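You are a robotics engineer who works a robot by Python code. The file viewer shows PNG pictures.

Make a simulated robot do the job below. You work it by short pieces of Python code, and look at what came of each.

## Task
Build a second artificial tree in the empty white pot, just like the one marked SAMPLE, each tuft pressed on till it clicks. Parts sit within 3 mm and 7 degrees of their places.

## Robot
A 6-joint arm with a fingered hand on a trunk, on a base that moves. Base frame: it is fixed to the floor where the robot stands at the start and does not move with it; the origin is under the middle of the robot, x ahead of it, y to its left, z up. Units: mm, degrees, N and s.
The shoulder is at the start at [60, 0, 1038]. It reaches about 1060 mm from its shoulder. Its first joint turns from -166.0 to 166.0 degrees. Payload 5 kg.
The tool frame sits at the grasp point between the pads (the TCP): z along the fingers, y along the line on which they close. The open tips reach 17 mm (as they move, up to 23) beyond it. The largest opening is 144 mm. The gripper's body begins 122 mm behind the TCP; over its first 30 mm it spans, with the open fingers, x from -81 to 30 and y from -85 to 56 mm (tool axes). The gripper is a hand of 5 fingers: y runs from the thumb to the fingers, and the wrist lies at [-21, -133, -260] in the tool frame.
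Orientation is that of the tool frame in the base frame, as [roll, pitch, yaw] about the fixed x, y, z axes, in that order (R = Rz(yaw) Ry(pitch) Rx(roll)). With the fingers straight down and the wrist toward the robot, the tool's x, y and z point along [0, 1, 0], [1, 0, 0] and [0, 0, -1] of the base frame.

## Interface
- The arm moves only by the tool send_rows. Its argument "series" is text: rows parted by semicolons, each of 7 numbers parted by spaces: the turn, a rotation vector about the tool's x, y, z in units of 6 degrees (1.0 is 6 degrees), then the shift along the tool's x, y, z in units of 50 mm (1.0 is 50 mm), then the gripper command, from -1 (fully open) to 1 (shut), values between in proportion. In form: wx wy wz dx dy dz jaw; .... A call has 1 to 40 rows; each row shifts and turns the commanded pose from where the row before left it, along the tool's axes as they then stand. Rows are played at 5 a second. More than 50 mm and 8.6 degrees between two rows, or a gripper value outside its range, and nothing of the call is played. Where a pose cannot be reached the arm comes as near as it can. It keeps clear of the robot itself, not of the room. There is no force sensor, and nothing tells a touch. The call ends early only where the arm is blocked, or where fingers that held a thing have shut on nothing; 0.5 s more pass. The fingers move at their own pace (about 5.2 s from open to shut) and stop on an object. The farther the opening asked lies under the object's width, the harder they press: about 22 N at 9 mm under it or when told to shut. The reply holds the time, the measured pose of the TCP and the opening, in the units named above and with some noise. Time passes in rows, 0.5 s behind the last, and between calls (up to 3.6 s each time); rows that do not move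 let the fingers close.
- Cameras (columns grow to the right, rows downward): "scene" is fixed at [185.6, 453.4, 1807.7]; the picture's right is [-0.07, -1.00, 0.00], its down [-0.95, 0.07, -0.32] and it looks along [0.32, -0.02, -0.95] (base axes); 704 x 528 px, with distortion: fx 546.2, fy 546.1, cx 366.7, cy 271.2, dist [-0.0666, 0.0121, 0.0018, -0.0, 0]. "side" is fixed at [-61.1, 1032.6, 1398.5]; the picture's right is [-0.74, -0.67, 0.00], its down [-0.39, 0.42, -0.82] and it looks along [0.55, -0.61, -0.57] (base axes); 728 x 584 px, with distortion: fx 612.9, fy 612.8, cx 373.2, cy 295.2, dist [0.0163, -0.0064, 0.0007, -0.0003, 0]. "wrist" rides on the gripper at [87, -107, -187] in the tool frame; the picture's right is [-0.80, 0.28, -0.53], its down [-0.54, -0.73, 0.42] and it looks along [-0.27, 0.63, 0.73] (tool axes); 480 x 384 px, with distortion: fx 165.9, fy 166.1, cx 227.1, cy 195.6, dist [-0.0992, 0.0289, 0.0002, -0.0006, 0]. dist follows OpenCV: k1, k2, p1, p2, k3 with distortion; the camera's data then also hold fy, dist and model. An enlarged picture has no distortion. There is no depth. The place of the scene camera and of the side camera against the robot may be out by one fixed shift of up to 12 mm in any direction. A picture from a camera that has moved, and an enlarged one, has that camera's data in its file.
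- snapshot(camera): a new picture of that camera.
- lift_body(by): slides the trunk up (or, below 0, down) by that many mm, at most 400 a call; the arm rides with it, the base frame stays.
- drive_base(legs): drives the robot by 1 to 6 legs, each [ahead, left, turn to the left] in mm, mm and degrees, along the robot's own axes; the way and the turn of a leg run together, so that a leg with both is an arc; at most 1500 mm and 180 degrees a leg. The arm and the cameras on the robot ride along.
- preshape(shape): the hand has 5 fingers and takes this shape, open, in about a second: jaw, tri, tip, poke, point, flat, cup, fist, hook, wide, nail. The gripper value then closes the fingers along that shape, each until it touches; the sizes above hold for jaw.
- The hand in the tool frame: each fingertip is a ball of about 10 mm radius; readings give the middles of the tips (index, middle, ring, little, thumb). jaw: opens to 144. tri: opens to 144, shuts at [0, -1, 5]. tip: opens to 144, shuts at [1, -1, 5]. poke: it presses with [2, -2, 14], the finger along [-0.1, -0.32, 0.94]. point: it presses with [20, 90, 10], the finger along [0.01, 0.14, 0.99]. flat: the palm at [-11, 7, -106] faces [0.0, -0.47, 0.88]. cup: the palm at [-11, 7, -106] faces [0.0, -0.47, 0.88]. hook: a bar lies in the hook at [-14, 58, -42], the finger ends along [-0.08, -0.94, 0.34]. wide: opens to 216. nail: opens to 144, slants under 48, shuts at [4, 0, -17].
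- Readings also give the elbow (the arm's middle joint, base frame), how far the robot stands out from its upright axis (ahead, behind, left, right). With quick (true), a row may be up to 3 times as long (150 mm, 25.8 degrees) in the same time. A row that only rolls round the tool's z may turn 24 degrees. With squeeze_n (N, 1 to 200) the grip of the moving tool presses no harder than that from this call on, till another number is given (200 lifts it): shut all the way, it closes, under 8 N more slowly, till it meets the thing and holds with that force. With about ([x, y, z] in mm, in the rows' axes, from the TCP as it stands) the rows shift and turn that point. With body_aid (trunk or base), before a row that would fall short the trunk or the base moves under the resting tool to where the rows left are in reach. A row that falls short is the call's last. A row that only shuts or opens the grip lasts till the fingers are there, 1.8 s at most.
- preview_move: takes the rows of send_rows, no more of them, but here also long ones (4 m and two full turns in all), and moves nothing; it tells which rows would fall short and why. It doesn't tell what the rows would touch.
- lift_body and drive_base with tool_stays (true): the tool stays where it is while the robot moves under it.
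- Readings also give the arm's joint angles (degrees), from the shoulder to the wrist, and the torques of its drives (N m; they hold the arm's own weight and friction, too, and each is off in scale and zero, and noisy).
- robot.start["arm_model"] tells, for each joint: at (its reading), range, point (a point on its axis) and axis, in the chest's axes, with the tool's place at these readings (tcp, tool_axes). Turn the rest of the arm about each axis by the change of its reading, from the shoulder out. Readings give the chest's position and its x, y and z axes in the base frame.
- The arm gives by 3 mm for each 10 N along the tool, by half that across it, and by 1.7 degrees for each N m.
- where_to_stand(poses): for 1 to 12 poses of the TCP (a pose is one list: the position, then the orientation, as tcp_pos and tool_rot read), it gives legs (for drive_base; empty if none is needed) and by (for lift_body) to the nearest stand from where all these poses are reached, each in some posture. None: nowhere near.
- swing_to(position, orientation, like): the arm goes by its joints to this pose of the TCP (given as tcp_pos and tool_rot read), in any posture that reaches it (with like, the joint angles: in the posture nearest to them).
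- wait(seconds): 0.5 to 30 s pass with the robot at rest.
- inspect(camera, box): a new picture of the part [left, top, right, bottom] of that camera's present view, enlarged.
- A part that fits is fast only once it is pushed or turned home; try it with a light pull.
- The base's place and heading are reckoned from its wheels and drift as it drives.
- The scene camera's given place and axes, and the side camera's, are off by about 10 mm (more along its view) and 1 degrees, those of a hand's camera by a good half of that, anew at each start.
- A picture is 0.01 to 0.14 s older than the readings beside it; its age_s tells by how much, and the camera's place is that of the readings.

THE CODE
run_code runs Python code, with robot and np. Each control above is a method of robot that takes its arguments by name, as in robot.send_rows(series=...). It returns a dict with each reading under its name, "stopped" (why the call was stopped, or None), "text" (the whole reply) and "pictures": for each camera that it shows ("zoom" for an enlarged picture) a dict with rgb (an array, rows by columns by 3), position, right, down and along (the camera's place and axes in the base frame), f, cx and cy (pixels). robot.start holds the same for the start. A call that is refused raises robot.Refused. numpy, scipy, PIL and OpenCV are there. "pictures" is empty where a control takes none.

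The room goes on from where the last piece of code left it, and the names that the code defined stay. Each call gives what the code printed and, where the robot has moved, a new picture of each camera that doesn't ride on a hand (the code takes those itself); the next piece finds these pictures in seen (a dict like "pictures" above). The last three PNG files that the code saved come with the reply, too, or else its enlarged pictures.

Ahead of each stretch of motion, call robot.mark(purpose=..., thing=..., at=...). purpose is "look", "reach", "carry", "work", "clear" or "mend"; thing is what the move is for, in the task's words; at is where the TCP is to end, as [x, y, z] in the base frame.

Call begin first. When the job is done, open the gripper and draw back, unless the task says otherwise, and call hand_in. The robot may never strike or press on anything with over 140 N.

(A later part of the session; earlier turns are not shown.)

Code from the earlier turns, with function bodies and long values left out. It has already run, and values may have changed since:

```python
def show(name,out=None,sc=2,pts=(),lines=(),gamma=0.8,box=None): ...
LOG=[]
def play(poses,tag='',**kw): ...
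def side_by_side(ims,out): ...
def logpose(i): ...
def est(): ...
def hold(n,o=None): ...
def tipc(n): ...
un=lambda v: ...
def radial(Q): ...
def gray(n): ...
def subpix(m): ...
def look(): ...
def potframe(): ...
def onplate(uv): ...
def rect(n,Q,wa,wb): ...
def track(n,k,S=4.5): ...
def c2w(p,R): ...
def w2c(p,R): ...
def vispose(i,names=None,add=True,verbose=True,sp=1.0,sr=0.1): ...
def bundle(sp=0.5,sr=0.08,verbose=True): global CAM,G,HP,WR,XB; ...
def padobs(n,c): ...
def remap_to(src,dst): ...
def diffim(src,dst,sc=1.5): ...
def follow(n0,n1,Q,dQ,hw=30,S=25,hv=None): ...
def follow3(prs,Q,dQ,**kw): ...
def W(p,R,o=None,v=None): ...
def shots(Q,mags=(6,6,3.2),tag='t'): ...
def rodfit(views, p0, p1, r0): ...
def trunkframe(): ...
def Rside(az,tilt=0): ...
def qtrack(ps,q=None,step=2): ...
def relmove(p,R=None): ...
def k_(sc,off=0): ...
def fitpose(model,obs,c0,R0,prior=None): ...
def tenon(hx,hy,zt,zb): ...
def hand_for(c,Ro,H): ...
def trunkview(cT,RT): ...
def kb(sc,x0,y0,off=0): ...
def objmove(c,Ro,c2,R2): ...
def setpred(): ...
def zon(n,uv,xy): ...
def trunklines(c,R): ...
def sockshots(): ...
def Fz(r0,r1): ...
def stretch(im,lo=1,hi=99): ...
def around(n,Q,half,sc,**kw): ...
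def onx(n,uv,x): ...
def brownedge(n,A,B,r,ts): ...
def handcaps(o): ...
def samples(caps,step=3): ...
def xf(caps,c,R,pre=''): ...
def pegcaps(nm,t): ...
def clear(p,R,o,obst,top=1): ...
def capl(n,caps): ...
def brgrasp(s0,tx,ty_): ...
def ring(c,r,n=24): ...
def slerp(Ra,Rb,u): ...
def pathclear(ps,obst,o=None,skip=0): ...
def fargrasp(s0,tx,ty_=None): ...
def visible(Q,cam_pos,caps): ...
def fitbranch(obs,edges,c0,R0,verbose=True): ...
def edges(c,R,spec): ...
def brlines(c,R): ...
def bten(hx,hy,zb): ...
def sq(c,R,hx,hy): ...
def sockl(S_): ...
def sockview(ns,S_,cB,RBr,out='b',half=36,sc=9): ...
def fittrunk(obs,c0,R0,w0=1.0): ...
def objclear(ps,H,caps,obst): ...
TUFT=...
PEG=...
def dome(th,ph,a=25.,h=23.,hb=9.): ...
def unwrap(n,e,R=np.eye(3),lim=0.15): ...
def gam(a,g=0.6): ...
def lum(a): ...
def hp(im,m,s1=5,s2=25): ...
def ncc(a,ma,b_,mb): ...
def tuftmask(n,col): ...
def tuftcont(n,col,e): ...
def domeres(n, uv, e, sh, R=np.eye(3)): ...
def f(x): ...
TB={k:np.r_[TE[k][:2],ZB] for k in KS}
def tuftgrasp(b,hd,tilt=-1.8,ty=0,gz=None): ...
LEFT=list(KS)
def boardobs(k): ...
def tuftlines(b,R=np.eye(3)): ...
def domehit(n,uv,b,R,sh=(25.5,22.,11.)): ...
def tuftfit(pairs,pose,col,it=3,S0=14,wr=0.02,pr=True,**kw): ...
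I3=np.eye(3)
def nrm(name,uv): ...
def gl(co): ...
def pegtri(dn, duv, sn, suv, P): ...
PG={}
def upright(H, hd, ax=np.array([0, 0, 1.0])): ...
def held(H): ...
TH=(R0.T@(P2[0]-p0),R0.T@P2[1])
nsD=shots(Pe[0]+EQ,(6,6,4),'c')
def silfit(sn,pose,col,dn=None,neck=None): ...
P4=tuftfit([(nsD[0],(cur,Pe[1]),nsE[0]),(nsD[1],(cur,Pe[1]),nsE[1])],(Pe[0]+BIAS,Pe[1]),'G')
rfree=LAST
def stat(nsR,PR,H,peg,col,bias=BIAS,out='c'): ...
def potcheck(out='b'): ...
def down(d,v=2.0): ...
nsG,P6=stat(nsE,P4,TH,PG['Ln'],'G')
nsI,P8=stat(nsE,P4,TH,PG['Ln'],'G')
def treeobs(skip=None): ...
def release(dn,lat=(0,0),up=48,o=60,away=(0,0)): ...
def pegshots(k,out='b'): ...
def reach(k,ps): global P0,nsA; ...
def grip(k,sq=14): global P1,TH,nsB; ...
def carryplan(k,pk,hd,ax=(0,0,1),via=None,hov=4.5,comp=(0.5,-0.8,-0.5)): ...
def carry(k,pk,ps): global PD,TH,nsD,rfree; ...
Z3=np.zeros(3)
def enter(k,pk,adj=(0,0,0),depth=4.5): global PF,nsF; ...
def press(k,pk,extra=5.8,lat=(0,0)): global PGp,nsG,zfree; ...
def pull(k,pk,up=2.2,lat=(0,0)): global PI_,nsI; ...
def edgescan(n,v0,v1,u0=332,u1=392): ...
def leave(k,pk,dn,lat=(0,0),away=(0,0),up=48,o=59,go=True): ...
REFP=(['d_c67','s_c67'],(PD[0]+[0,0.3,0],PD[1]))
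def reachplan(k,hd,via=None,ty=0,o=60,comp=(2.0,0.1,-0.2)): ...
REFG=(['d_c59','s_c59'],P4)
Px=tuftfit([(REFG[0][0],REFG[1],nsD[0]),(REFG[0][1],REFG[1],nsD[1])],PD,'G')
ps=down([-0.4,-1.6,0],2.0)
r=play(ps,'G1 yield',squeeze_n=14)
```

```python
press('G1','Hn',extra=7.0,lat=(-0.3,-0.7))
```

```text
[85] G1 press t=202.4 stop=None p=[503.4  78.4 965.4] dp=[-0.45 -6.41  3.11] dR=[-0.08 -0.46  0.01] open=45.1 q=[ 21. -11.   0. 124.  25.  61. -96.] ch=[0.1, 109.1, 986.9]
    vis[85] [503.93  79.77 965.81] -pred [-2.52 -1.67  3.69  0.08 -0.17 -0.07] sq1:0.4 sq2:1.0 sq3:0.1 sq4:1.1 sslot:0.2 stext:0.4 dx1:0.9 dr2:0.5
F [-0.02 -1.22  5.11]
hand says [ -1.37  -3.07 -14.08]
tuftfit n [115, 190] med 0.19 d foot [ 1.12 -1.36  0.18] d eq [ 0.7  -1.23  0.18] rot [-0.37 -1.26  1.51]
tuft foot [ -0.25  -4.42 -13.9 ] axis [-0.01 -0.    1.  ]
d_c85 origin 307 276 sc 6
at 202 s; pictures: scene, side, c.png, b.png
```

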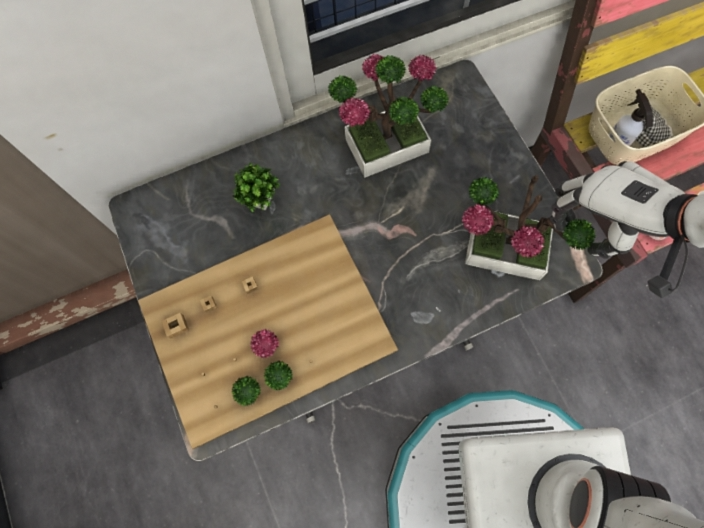

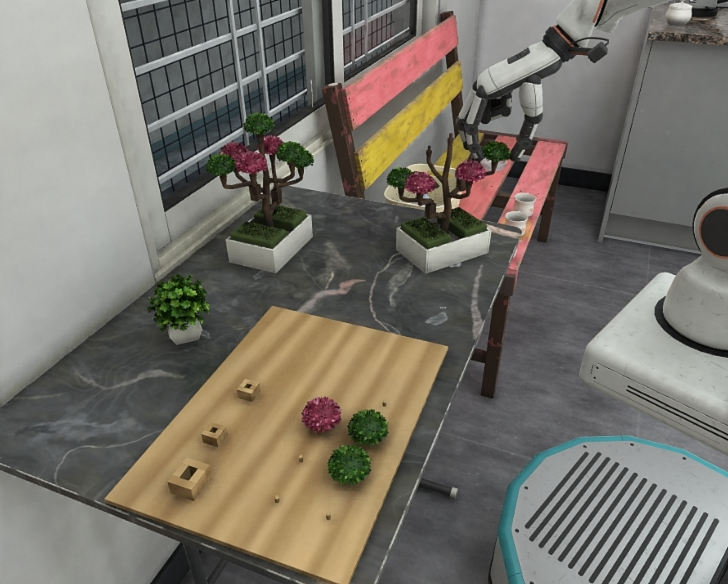

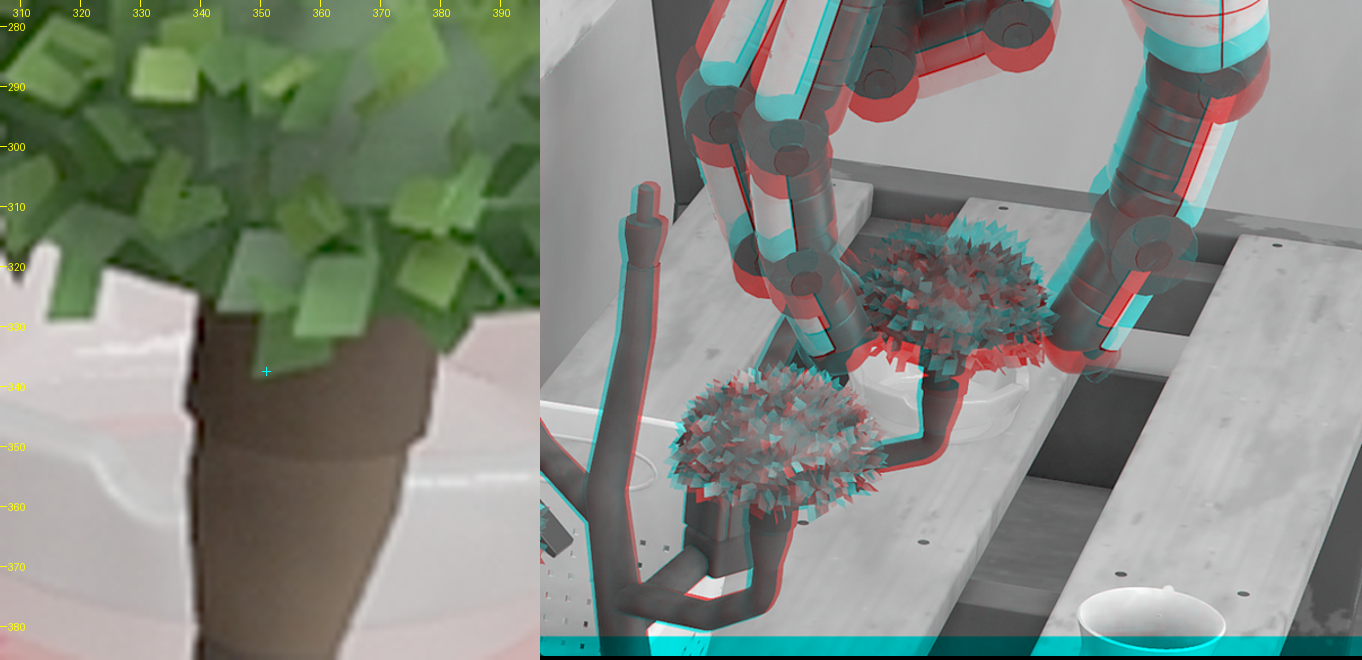

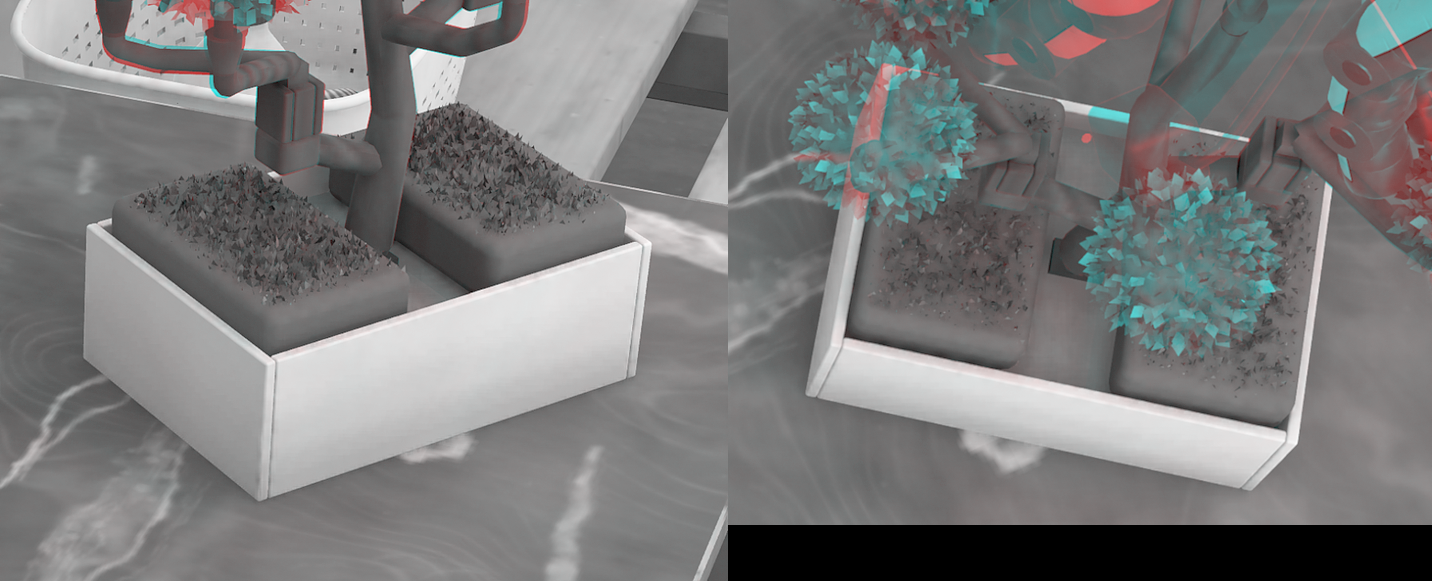

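```python
pull('G1','Hn',up=2.0)
side_by_side([show(n,False,sc=8,gamma=0.45,box=(325,325,385,380)) for n in [nsG[0],nsI[0]]],'a')
```

```text
[86] G1 pull t=203.6 stop=None p=[501.4  82.2 972.4] dp=[-2.46 -2.59  1.11] dR=[ 0.02 -0.26 -0.1 ] open=45.2 q=[ 20. -12.   0. 123.  24.  62. -95.] ch=[0.5, 109.2, 986.8]
    vis[86] [504.64  80.8  972.74] -pred [-1.81 -0.65  1.62  0.05 -0.14 -0.07] sq1:0.4 sq2:0.7 sq3:0.2 sq4:1.0 sslot:0.2 stext:0.4 dx1:0.6 dr2:0.1
F [ 0.61  0.19 -0.28]
hand says [-0.67 -2.06 -7.16]
tuftfit n [114, 195] med 0.19 d foot [ 0.4  -0.58 -0.28] d eq [ 0.29 -0.46 -0.28] rot [-0.36 -0.32  0.4 ]
tuft foot [-0.27 -2.64 -7.44] axis [ 0. -0.  1.]
d_c86 origin 307 297 sc 6
at 204 s; pictures: scene, side, c.png, b.png, a.png
```

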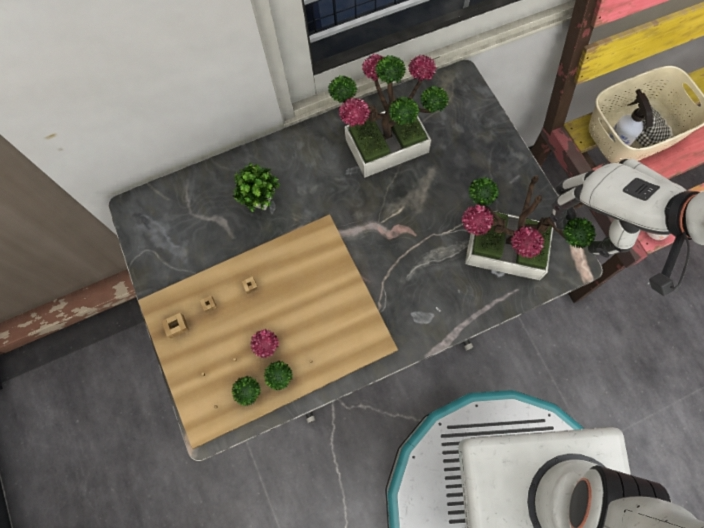

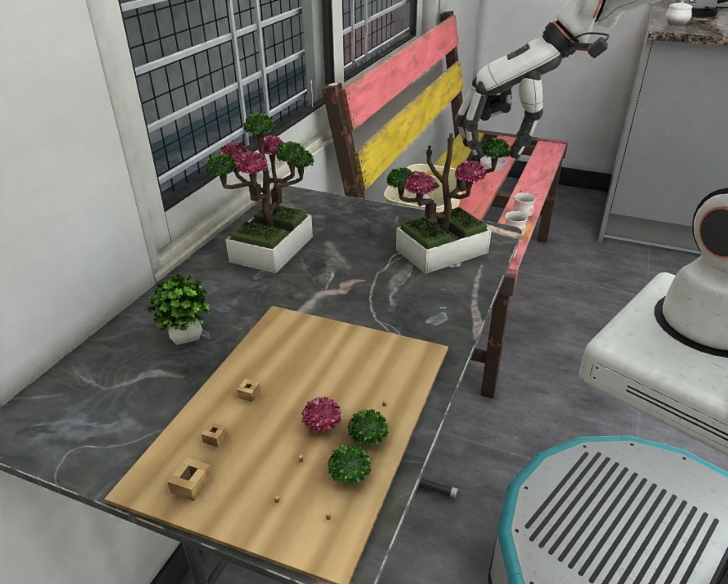

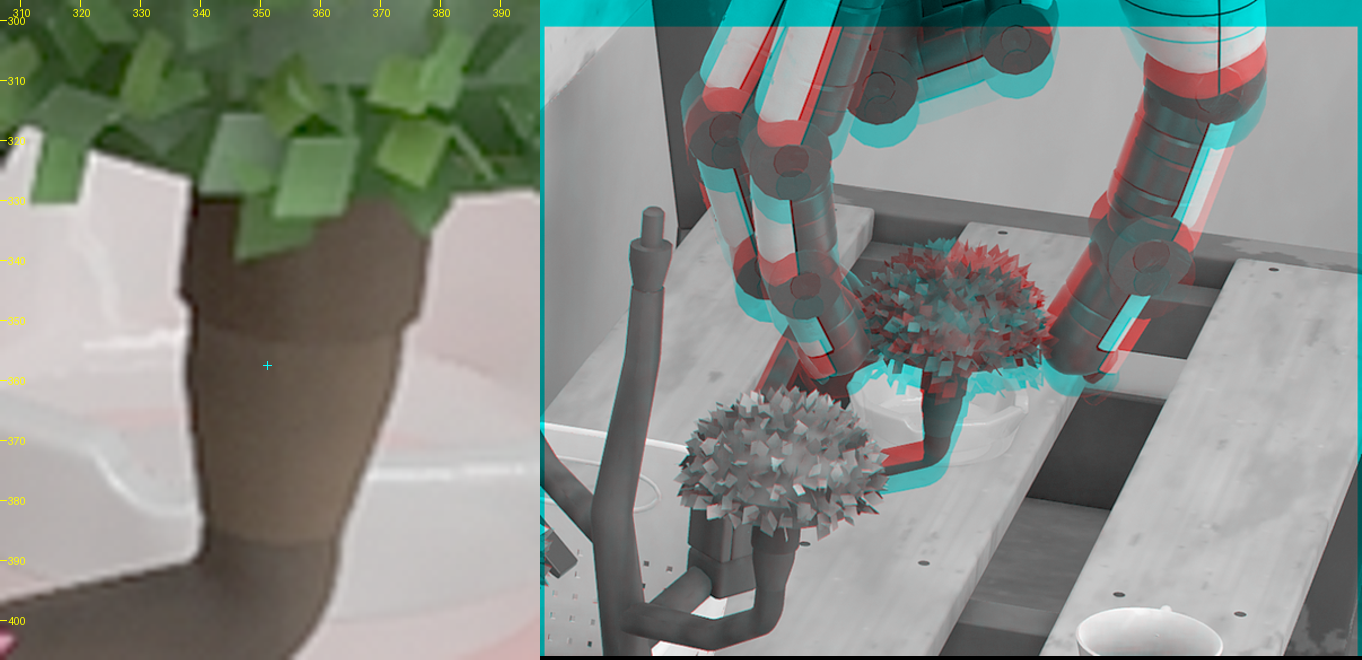

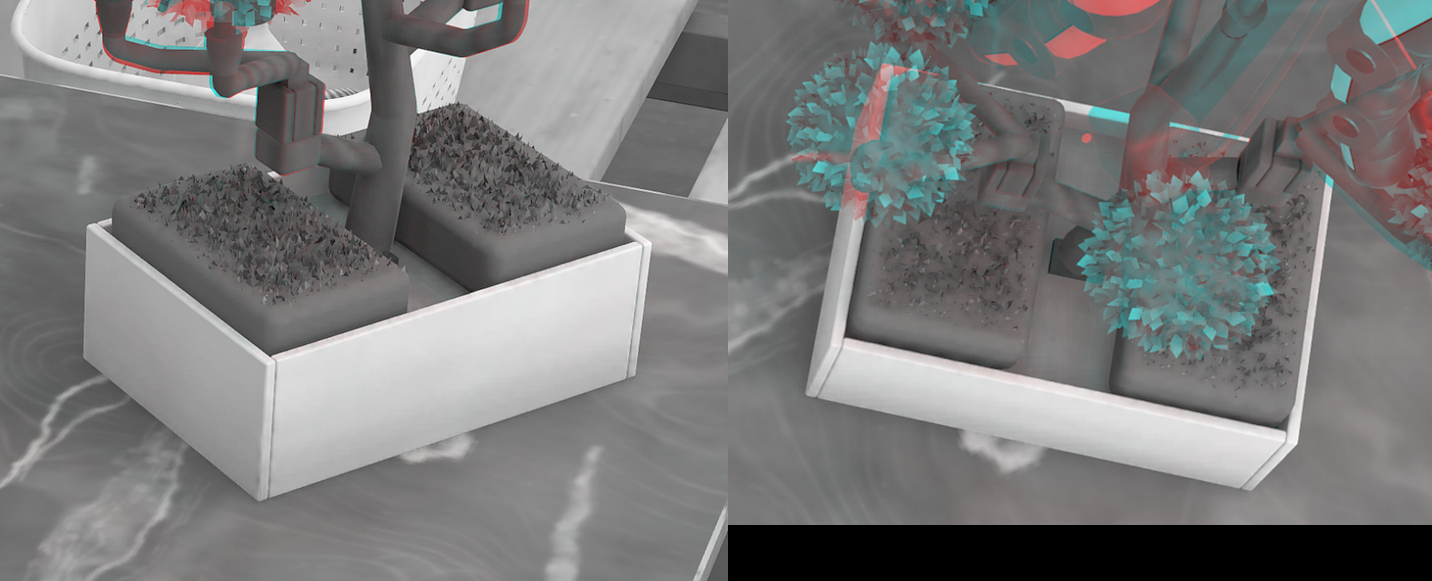

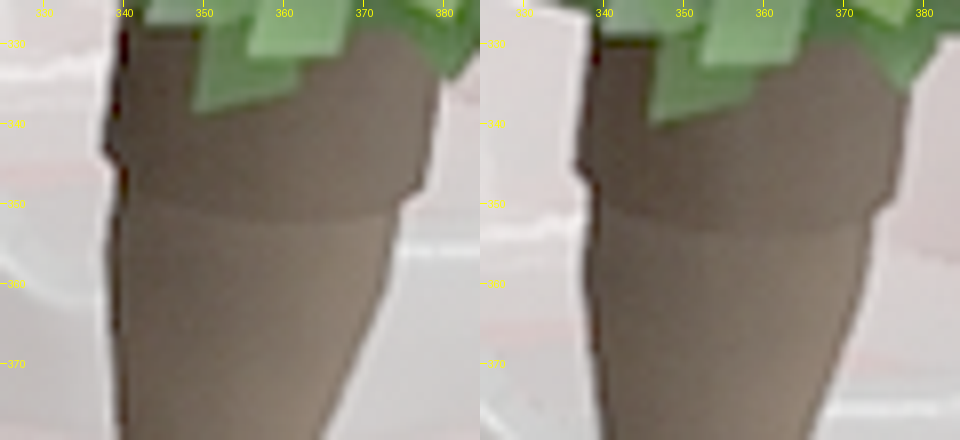

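```python
leave('G1','Hn',5.5,away=(-10,0),up=52,o=58)
def scan(pk,extra=[]):
    ob=[o for o in treeobs() if np.linalg.norm((np.array(o[1])-PEG[pk])[:2])>3]+sum([xf(TUFT,PEG[j]-[0,0,10],I3,j) for j in extra],[])
    print(pk,extra,[(hd,clear(*tuftgrasp(PEG[pk]-[0,0,13],hd),58,ob)[0]) for hd in range(20,90,5)])
scan('tf');scan('Hf',['tf']);scan('Hf');scan('tf',['Hf'])
print([(k,[(hd,clear(*tuftgrasp(TB[k],hd),59,boardobs(k))[0]) for hd in range(30,96,6)]) for k in LEFT])
pegshots('tf','c');pegshots('Hf')
```

```text
[(0, 15.4, 'idx1', 'topcol'), (1, 16.9, 'idx1', 'topcol'), (2, 20.1, 'idx1', 'topcol'), (3, 29.1, 'idx1', 'toppeg')]
[87] leave G1 t=206.4 stop=None p=[ 493.3   80.8 1018.7] dp=[-0.55 -4.    0.91] dR=[-0.06 -0.32 -0.1 ] open=57.9 q=[ 21. -15.   0. 119.  19.  69. -93.] ch=[0.5, 109.2, 986.8]
    vis[87] [ 494.7    81.08 1018.64] -pred [-1.71 -0.43  1.02  0.06 -0.18 -0.07] sq1:0.4 sq2:0.9 sq3:0.2 sq4:1.1 sslot:0.3 stext:0.4 dx1:0.8 dr2:0.5
tf [] [(20, 16.0), (25, 20.6), (30, 25.1), (35, 29.6), (40, 34.0), (45, 34.6), (50, 33.3), (55, 32.8), (60, 32.9), (65, 33.9), (70, 33.6), (75, 33.3), (80, 33.5), (85, 34.1)]
Hf ['tf'] [(20, 9.6), (25, 12.9), (30, 14.8), (35, 13.6), (40, 13.1), (45, 13.4), (50, 12.6), (55, 10.6), (60, 9.2), (65, 8.2), (70, 8.2), (75, 9.1), (80, 10.9), (85, 13.5)]
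Hf [] [(20, 9.6), (25, 12.9), (30, 16.4), (35, 19.8), (40, 23.2), (45, 26.6), (50, 29.9), (55, 32.7), (60, 30.1), (65, 27.7), (70, 25.9), (75, 25.0), (80, 24.8), (85, 22.6)]
tf ['Hf'] [(20, 16.0), (25, 19.1), (30, 15.5), (35, 12.3), (40, 9.7), (45, 7.8), (50, 6.3), (55, 5.4), (60, 5.5), (65, 6.5), (70, 8.3), (75, 10.9), (80, 14.1), (85, 17.7)]
[('G2', [(30, 29.4), (36, 32.7), (42, 28.7), (48, 24.6), (54, 20.4), (60, 16.1), (66, 11.8), (72, 7.5), (78, 3.1), (84, -1.2), (90, -5.2)]), ('P3', [(30, -10.7), (36, -8.8), (42, -5.7), (48, -1.8), (54, 2.3), (60, 6.7), (66, 11.2), (72, 15.6), (78, 20.0), (84, 24.3), (90, 28.5)]), ('G3', [(30, -11.5), (36, -11.6), (42, -11.6), (48, -9.7), (54, -6.7), (60, -3.0), (66, 0.9), (72, -3.0), (78, -6.7), (84, -9.5), (90, -11.1)])]
d_tf87 origin 323 252 sc 8
s_tf87 origin 307 227 sc 8
d_Hf87 origin 326 251 sc 8
s_Hf87 origin 306 226 sc 8
at 206 s; pictures: scene, side, c.png, b.png, a.png
```

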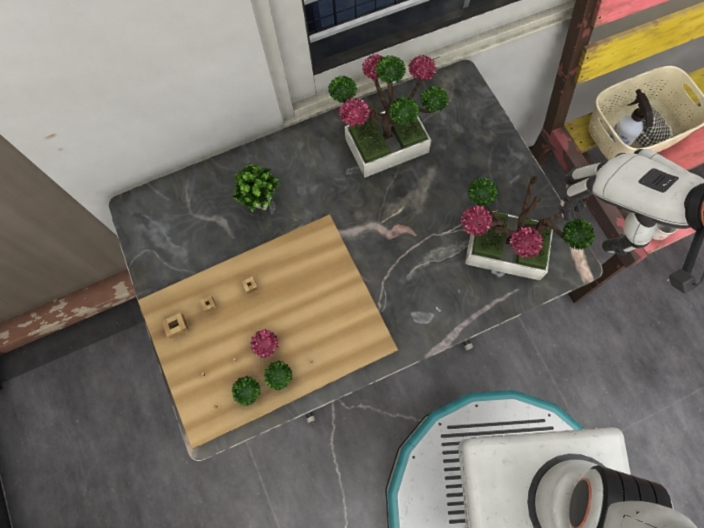

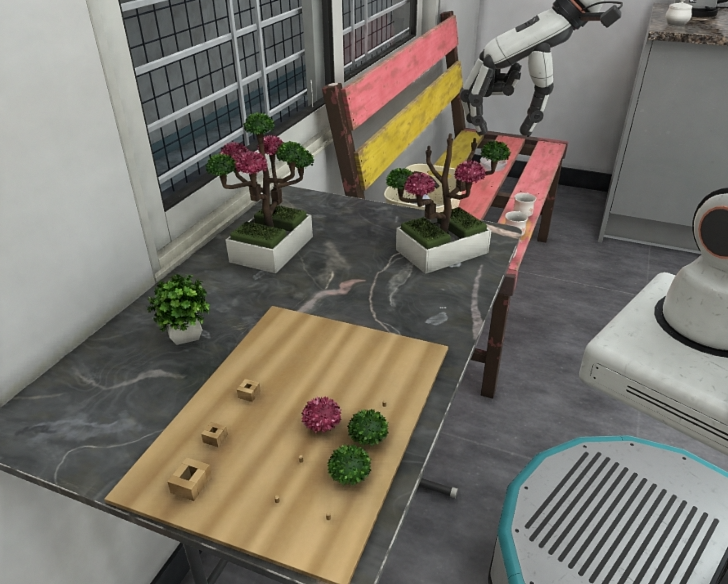

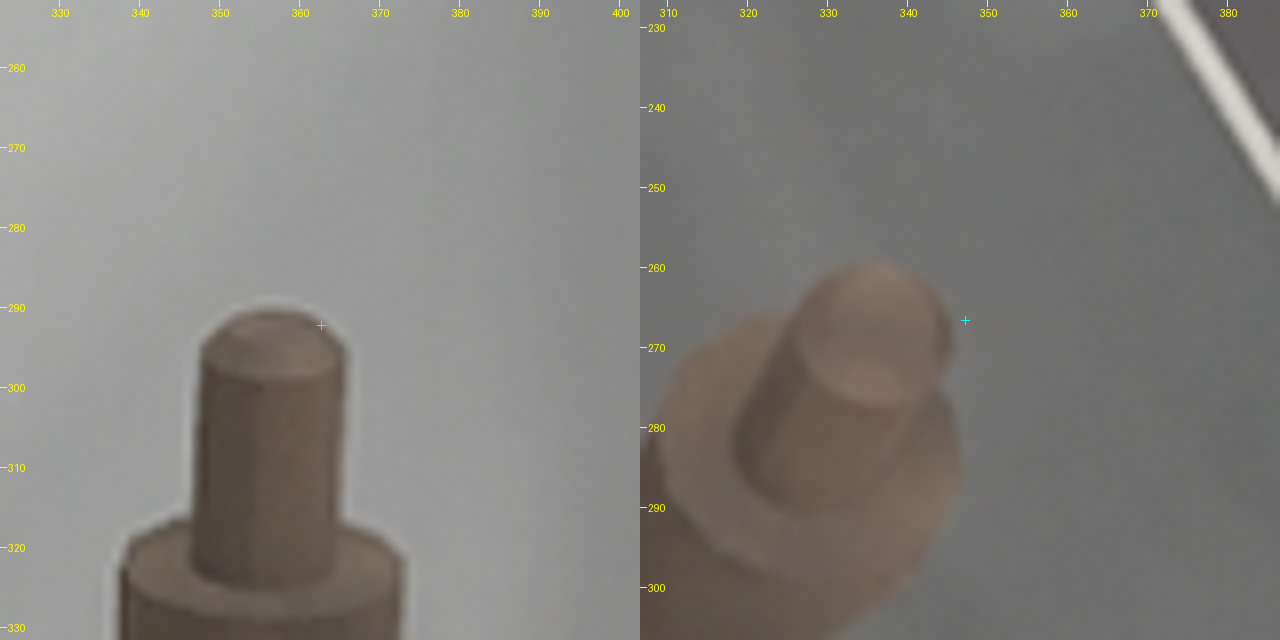

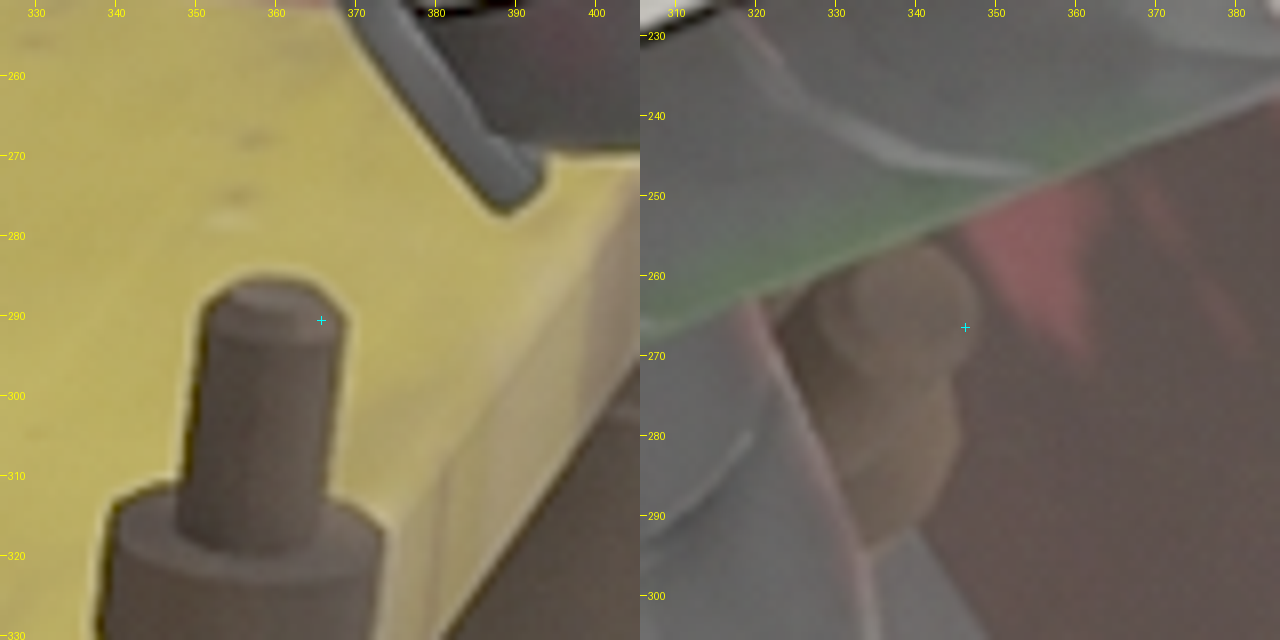

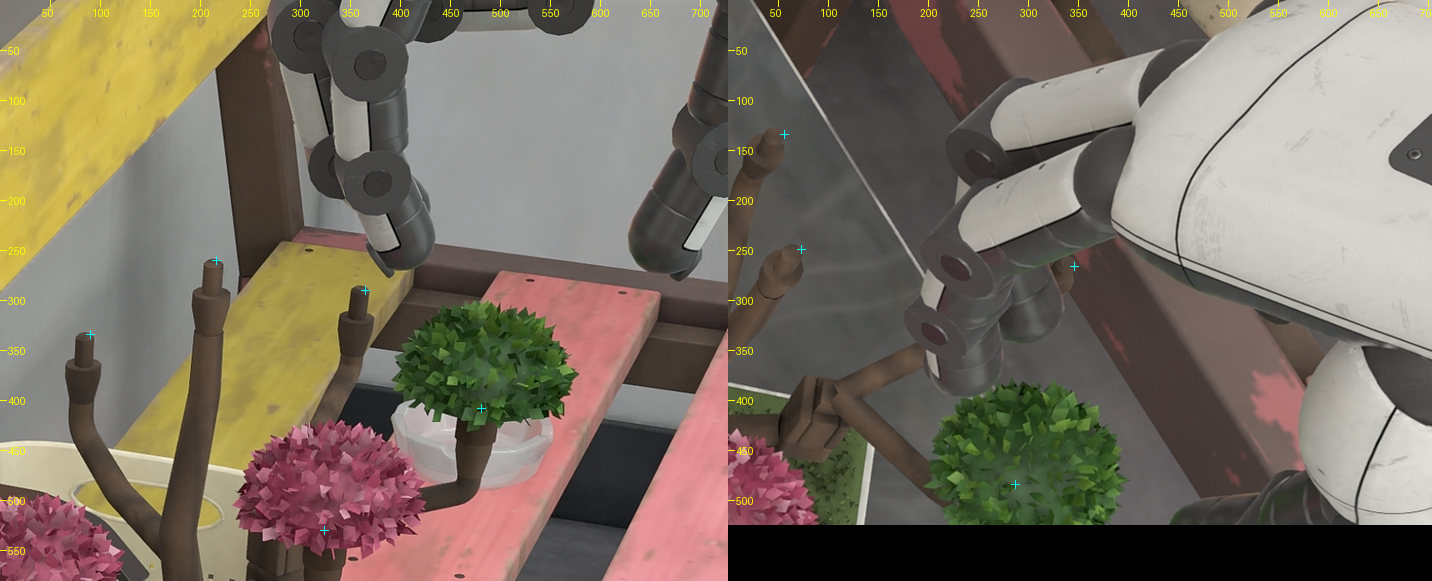

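```python
p0,_=logpose(len(LOG)-1)
ps,mc=reachplan('P3',72,via=[p0+[-28,25,14],p0+[-50,130,12]],o=59,comp=(2.3,0,-0.6))
if mc>8:
    reach('P3',ps); pegshots('Hf')
```

```text
19 every row is in reach
fingertips at the last pose, as now bent (base frame): [[387.0, 690.0, 787.0], [410.0, 682.0, 788.0], [415.0, 626.0, 870.0], [431.0, 620.0, 879.0], [374.0, 610.0, 786.0]]
[(0, 32.6, 'mid0', 'Hntu1'), (16, 25.6, 'th0', 'G3tu0'), (17, 18.4, 'th0', 'G3tu0'), (18, 17.8, 'th0', 'G3tu0')]
[88] at P3 t=210.6 stop=None p=[386.4 648.9 792.1] dp=[ 0.81 -3.64  0.44] dR=[-0.16 -0.34 -0.1 ] open=58.3 q=[-53.  23.   0. 110.  45.  18. -68.] ch=[1.6, 109.9, 987.4]
    vis[88] [387.46 648.38 791.58] -pred [-0.87 -0.59  0.89  0.01 -0.05 -0.03] sq1:1.8 sq2:0.9 sq3:0.6 sq4:0.7 sslot:0.6 stext:0.4 dq1:2.6 dq2:0.8 dq3:0.9 dslot:0.8 dtext:0.8
tuft in tool [1.54 0.41 5.09]
moved px 288 [ 0.   -0.01]
d_Hf88 origin 326 251 sc 8
s_Hf88 origin 306 226 sc 8
at 211 s; pictures: scene, side, c.png, b.png, a.png
```

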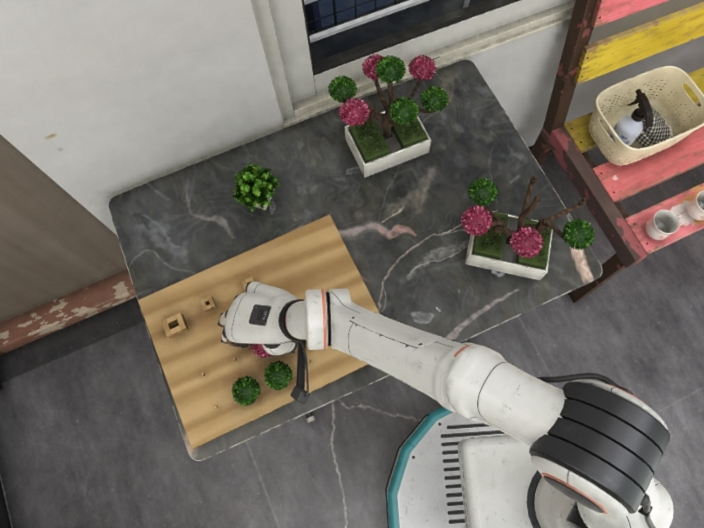

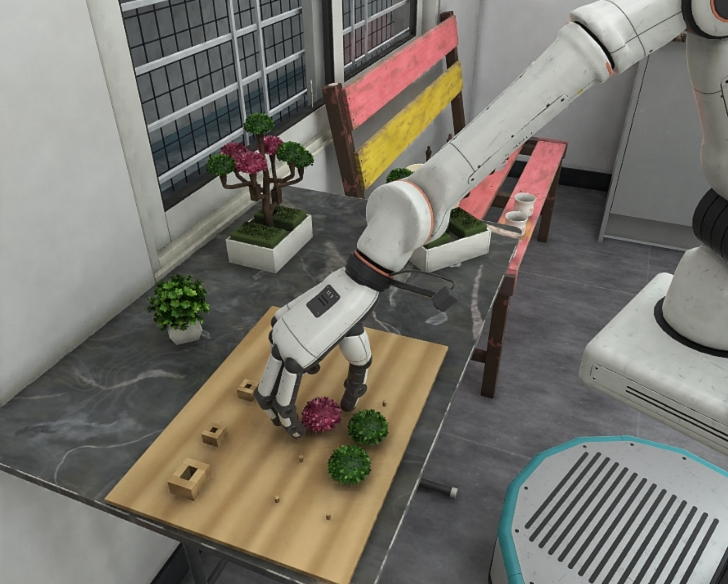

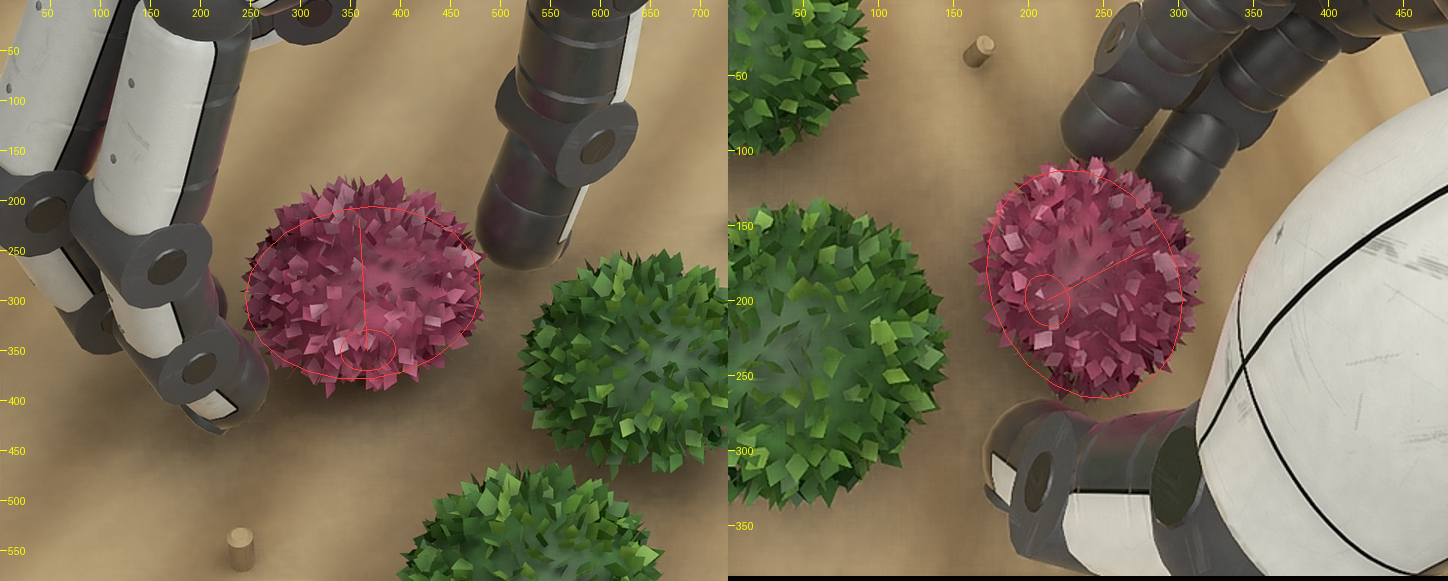

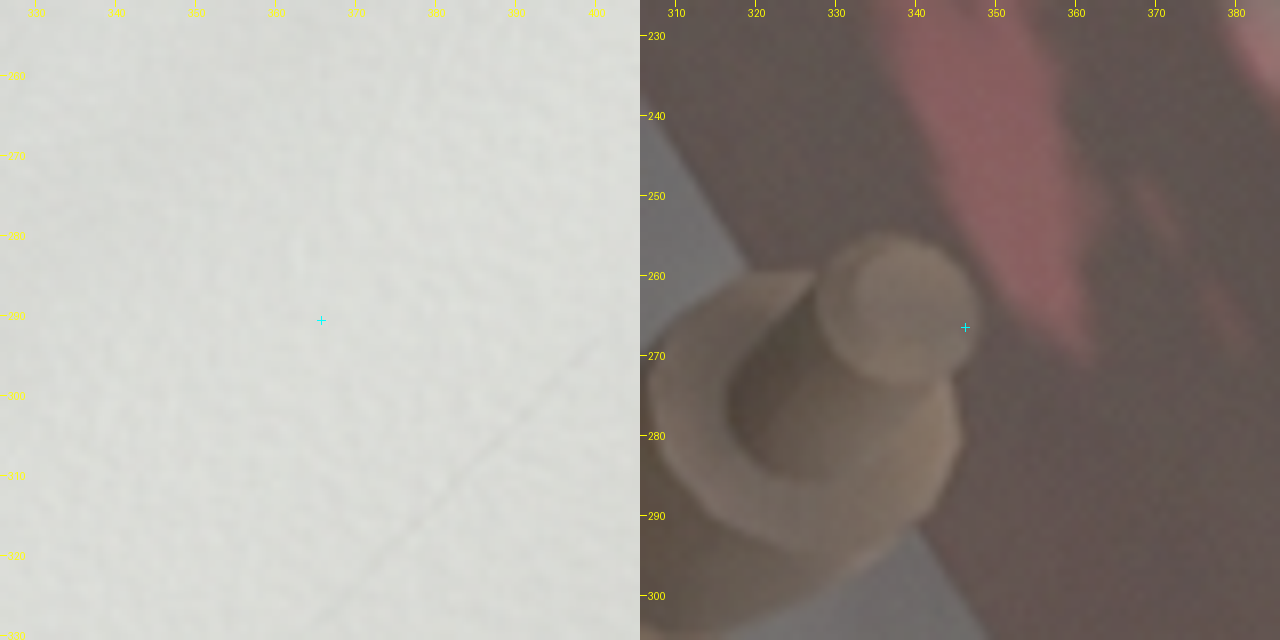

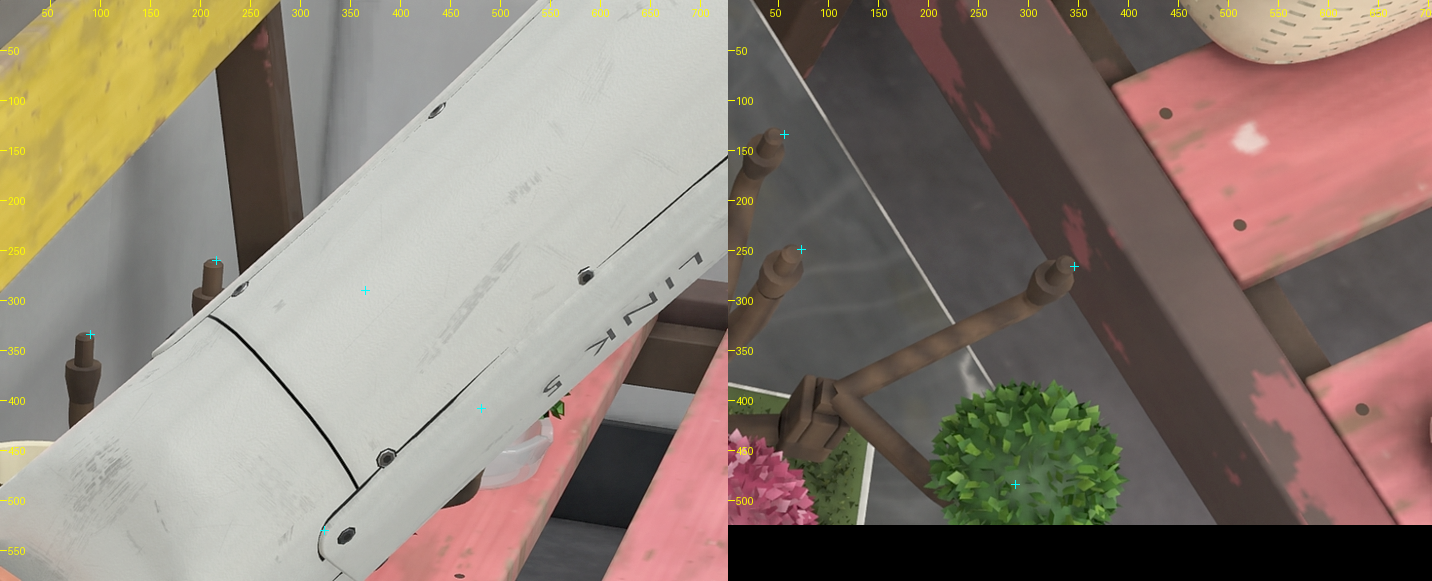

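```python
PG['Hf']=pegtri('d_Hf87',(360.0,284.5),'s_Hf88',(337.7,264.0),PEG['Hf'])
grip('P3')
ps=carryplan('P3','Hf',54,(0,0,1),via=[[-22,165,66],[0,8,64],[0,0,18]],comp=(1.6,0.0,-1.0))
```

```text
peg [567.19  60.03 972.23] err 0.01 d [0.51 2.83 2.01]
[89] grip P3 t=212.2 stop=None p=[386.8 650.8 792.1] dp=[ 2.64 -2.34  0.44] dR=[-0.26 -0.3  -0.1 ] open=46.0 q=[-53.  23.   0. 110.  45.  17. -68.] ch=[1.6, 109.9, 987.3]
    vis[89] [385.88 649.58 791.01] -pred [-1.03  0.02  0.33 -0.   -0.06 -0.03] sq1:1.6 sq2:0.8 sq3:0.4 sq4:0.6 sslot:0.4 stext:0.2 dq1:2.3 dq2:0.4 dq3:0.7 dslot:0.5 dtext:0.5
tuftfit n [293, 120] med 0.11 d foot [0.04 0.45 0.37] d eq [0.22 0.67 0.37] rot [-0.66  0.54 -0.51]
TH [-0.21 -0.37 23.14]
24 every row is in reach
fingertips at the last pose, as now bent (base frame): [[574.0, 94.0, 996.0], [594.0, 79.0, 996.0], [584.0, 28.0, 1088.0], [598.0, 19.0, 1096.0], [544.0, 33.0, 994.0]]
[(0, 16.9, 'th0', 'G3tu0'), (1, 17.7, 'th0', 'G3tu0'), (2, 21.7, 'th0', 'G3tu0'), (22, 33.1, 'th0', 'Hfarpeg'), (23, 27.4, 'th0', 'Hfarpeg')]
[(0, 20.9, 'tu1', 'G3tu0'), (1, 21.8, 'tu1', 'G3tu0'), (2, 25.6, 'tu1', 'G3tu0'), (3, 38.5, 'tu1', 'G3tu0'), (4, 58.2, 'tu0', 'G3tu0'), (17, 41.5, 'tu3', 'toppeg'), (18, 32.2, 'neck', 'toppeg'), (19, 49.1, 'tu3', 'toppeg'), (21, 32.1, 'neck', 'Hfarpeg'), (22, 12.5, 'neck', 'Hfarpeg'), (23, 4.2, 'neck', 'Hfarpeg')]
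at 212 s; pictures: scene, side, a.png
```

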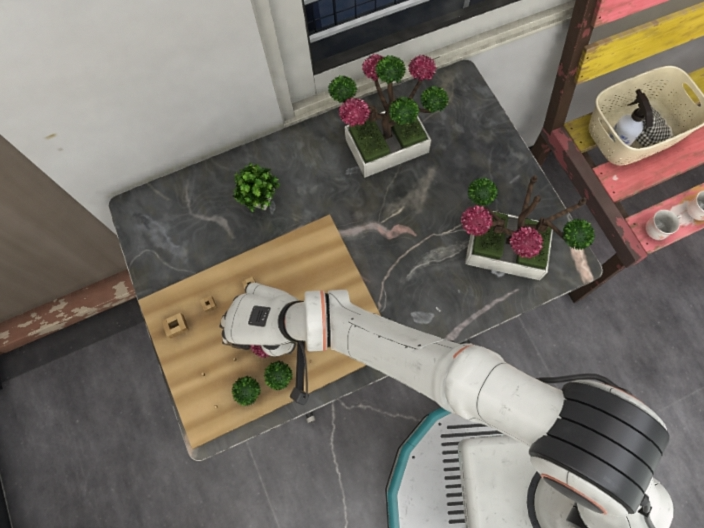

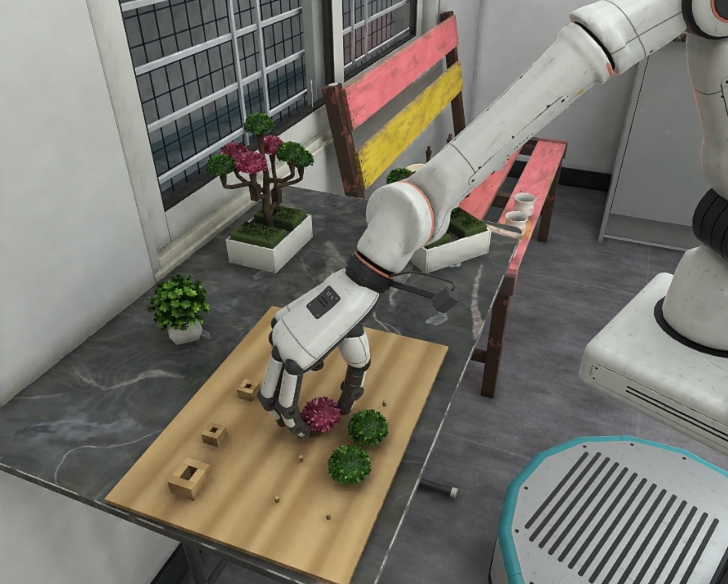

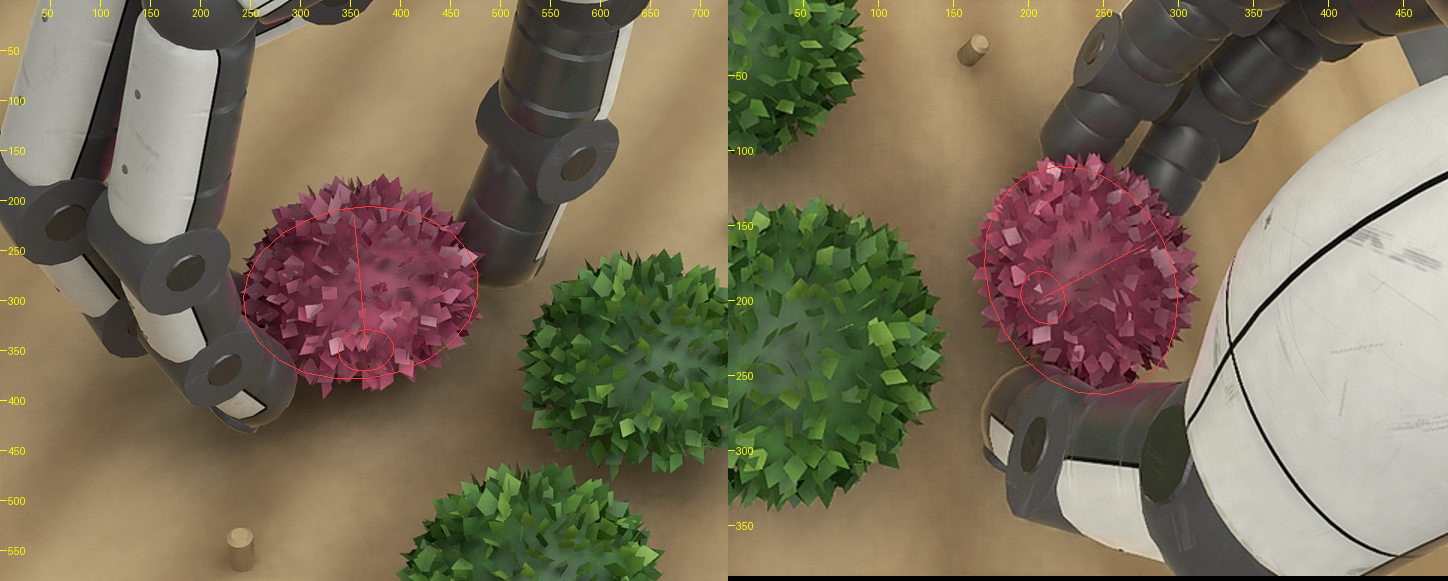

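```python
carry('P3','Hf',ps)
Px=tuftfit([(REFP[0][0],REFP[1],nsD[0]),(REFP[0][1],REFP[1],nsD[1])],PD,'P'); print(Px[0]-PG['Hf'])
```

```text
[90] P3 over peg t=217.4 stop=None p=[564.9  60.9 999.3] dp=[-0.63 -2.11  0.35] dR=[ 0.   -0.27  0.01] open=46.0 q=[  22.    4.    0.  103.   19.   80. -114.] ch=[0.6, 108.8, 986.9]
    vis[90] [567.66  59.45 999.22] -pred [-0.44 -0.24  0.35  0.01 -0.04 -0.03] sq1:0.9 sq2:0.6 sq3:0.4 sq4:0.8 sslot:0.2 stext:0.3 dq1:2.6 dq2:0.7 dq3:0.9 dslot:0.4 dx1:1.2 dr2:0.6
tuftfit n [121] med 0.09 d foot [-0.26 -0.08  0.22] d eq [-0.19 -0.05  0.22] rot [-0.11  0.2  -0.18]
foot-peg [ 0.91 -0.32  4.07] axis [0. 0. 1.]
neck pred 359.5012316766597 354.52722490281997 peg pred [360.04 360.6 ]
d_c90 origin 315 316 sc 7
d_c90 origin 315 316 sc 7
tuftfit n [102, 197] med 0.28 d foot [-0.01  0.76 -0.08] d eq [ 0.08  0.74 -0.08] rot [ 0.08  0.24 -0.02]
[0.91 0.45 3.99]
at 217 s; pictures: scene, side, a.png, c.png
```

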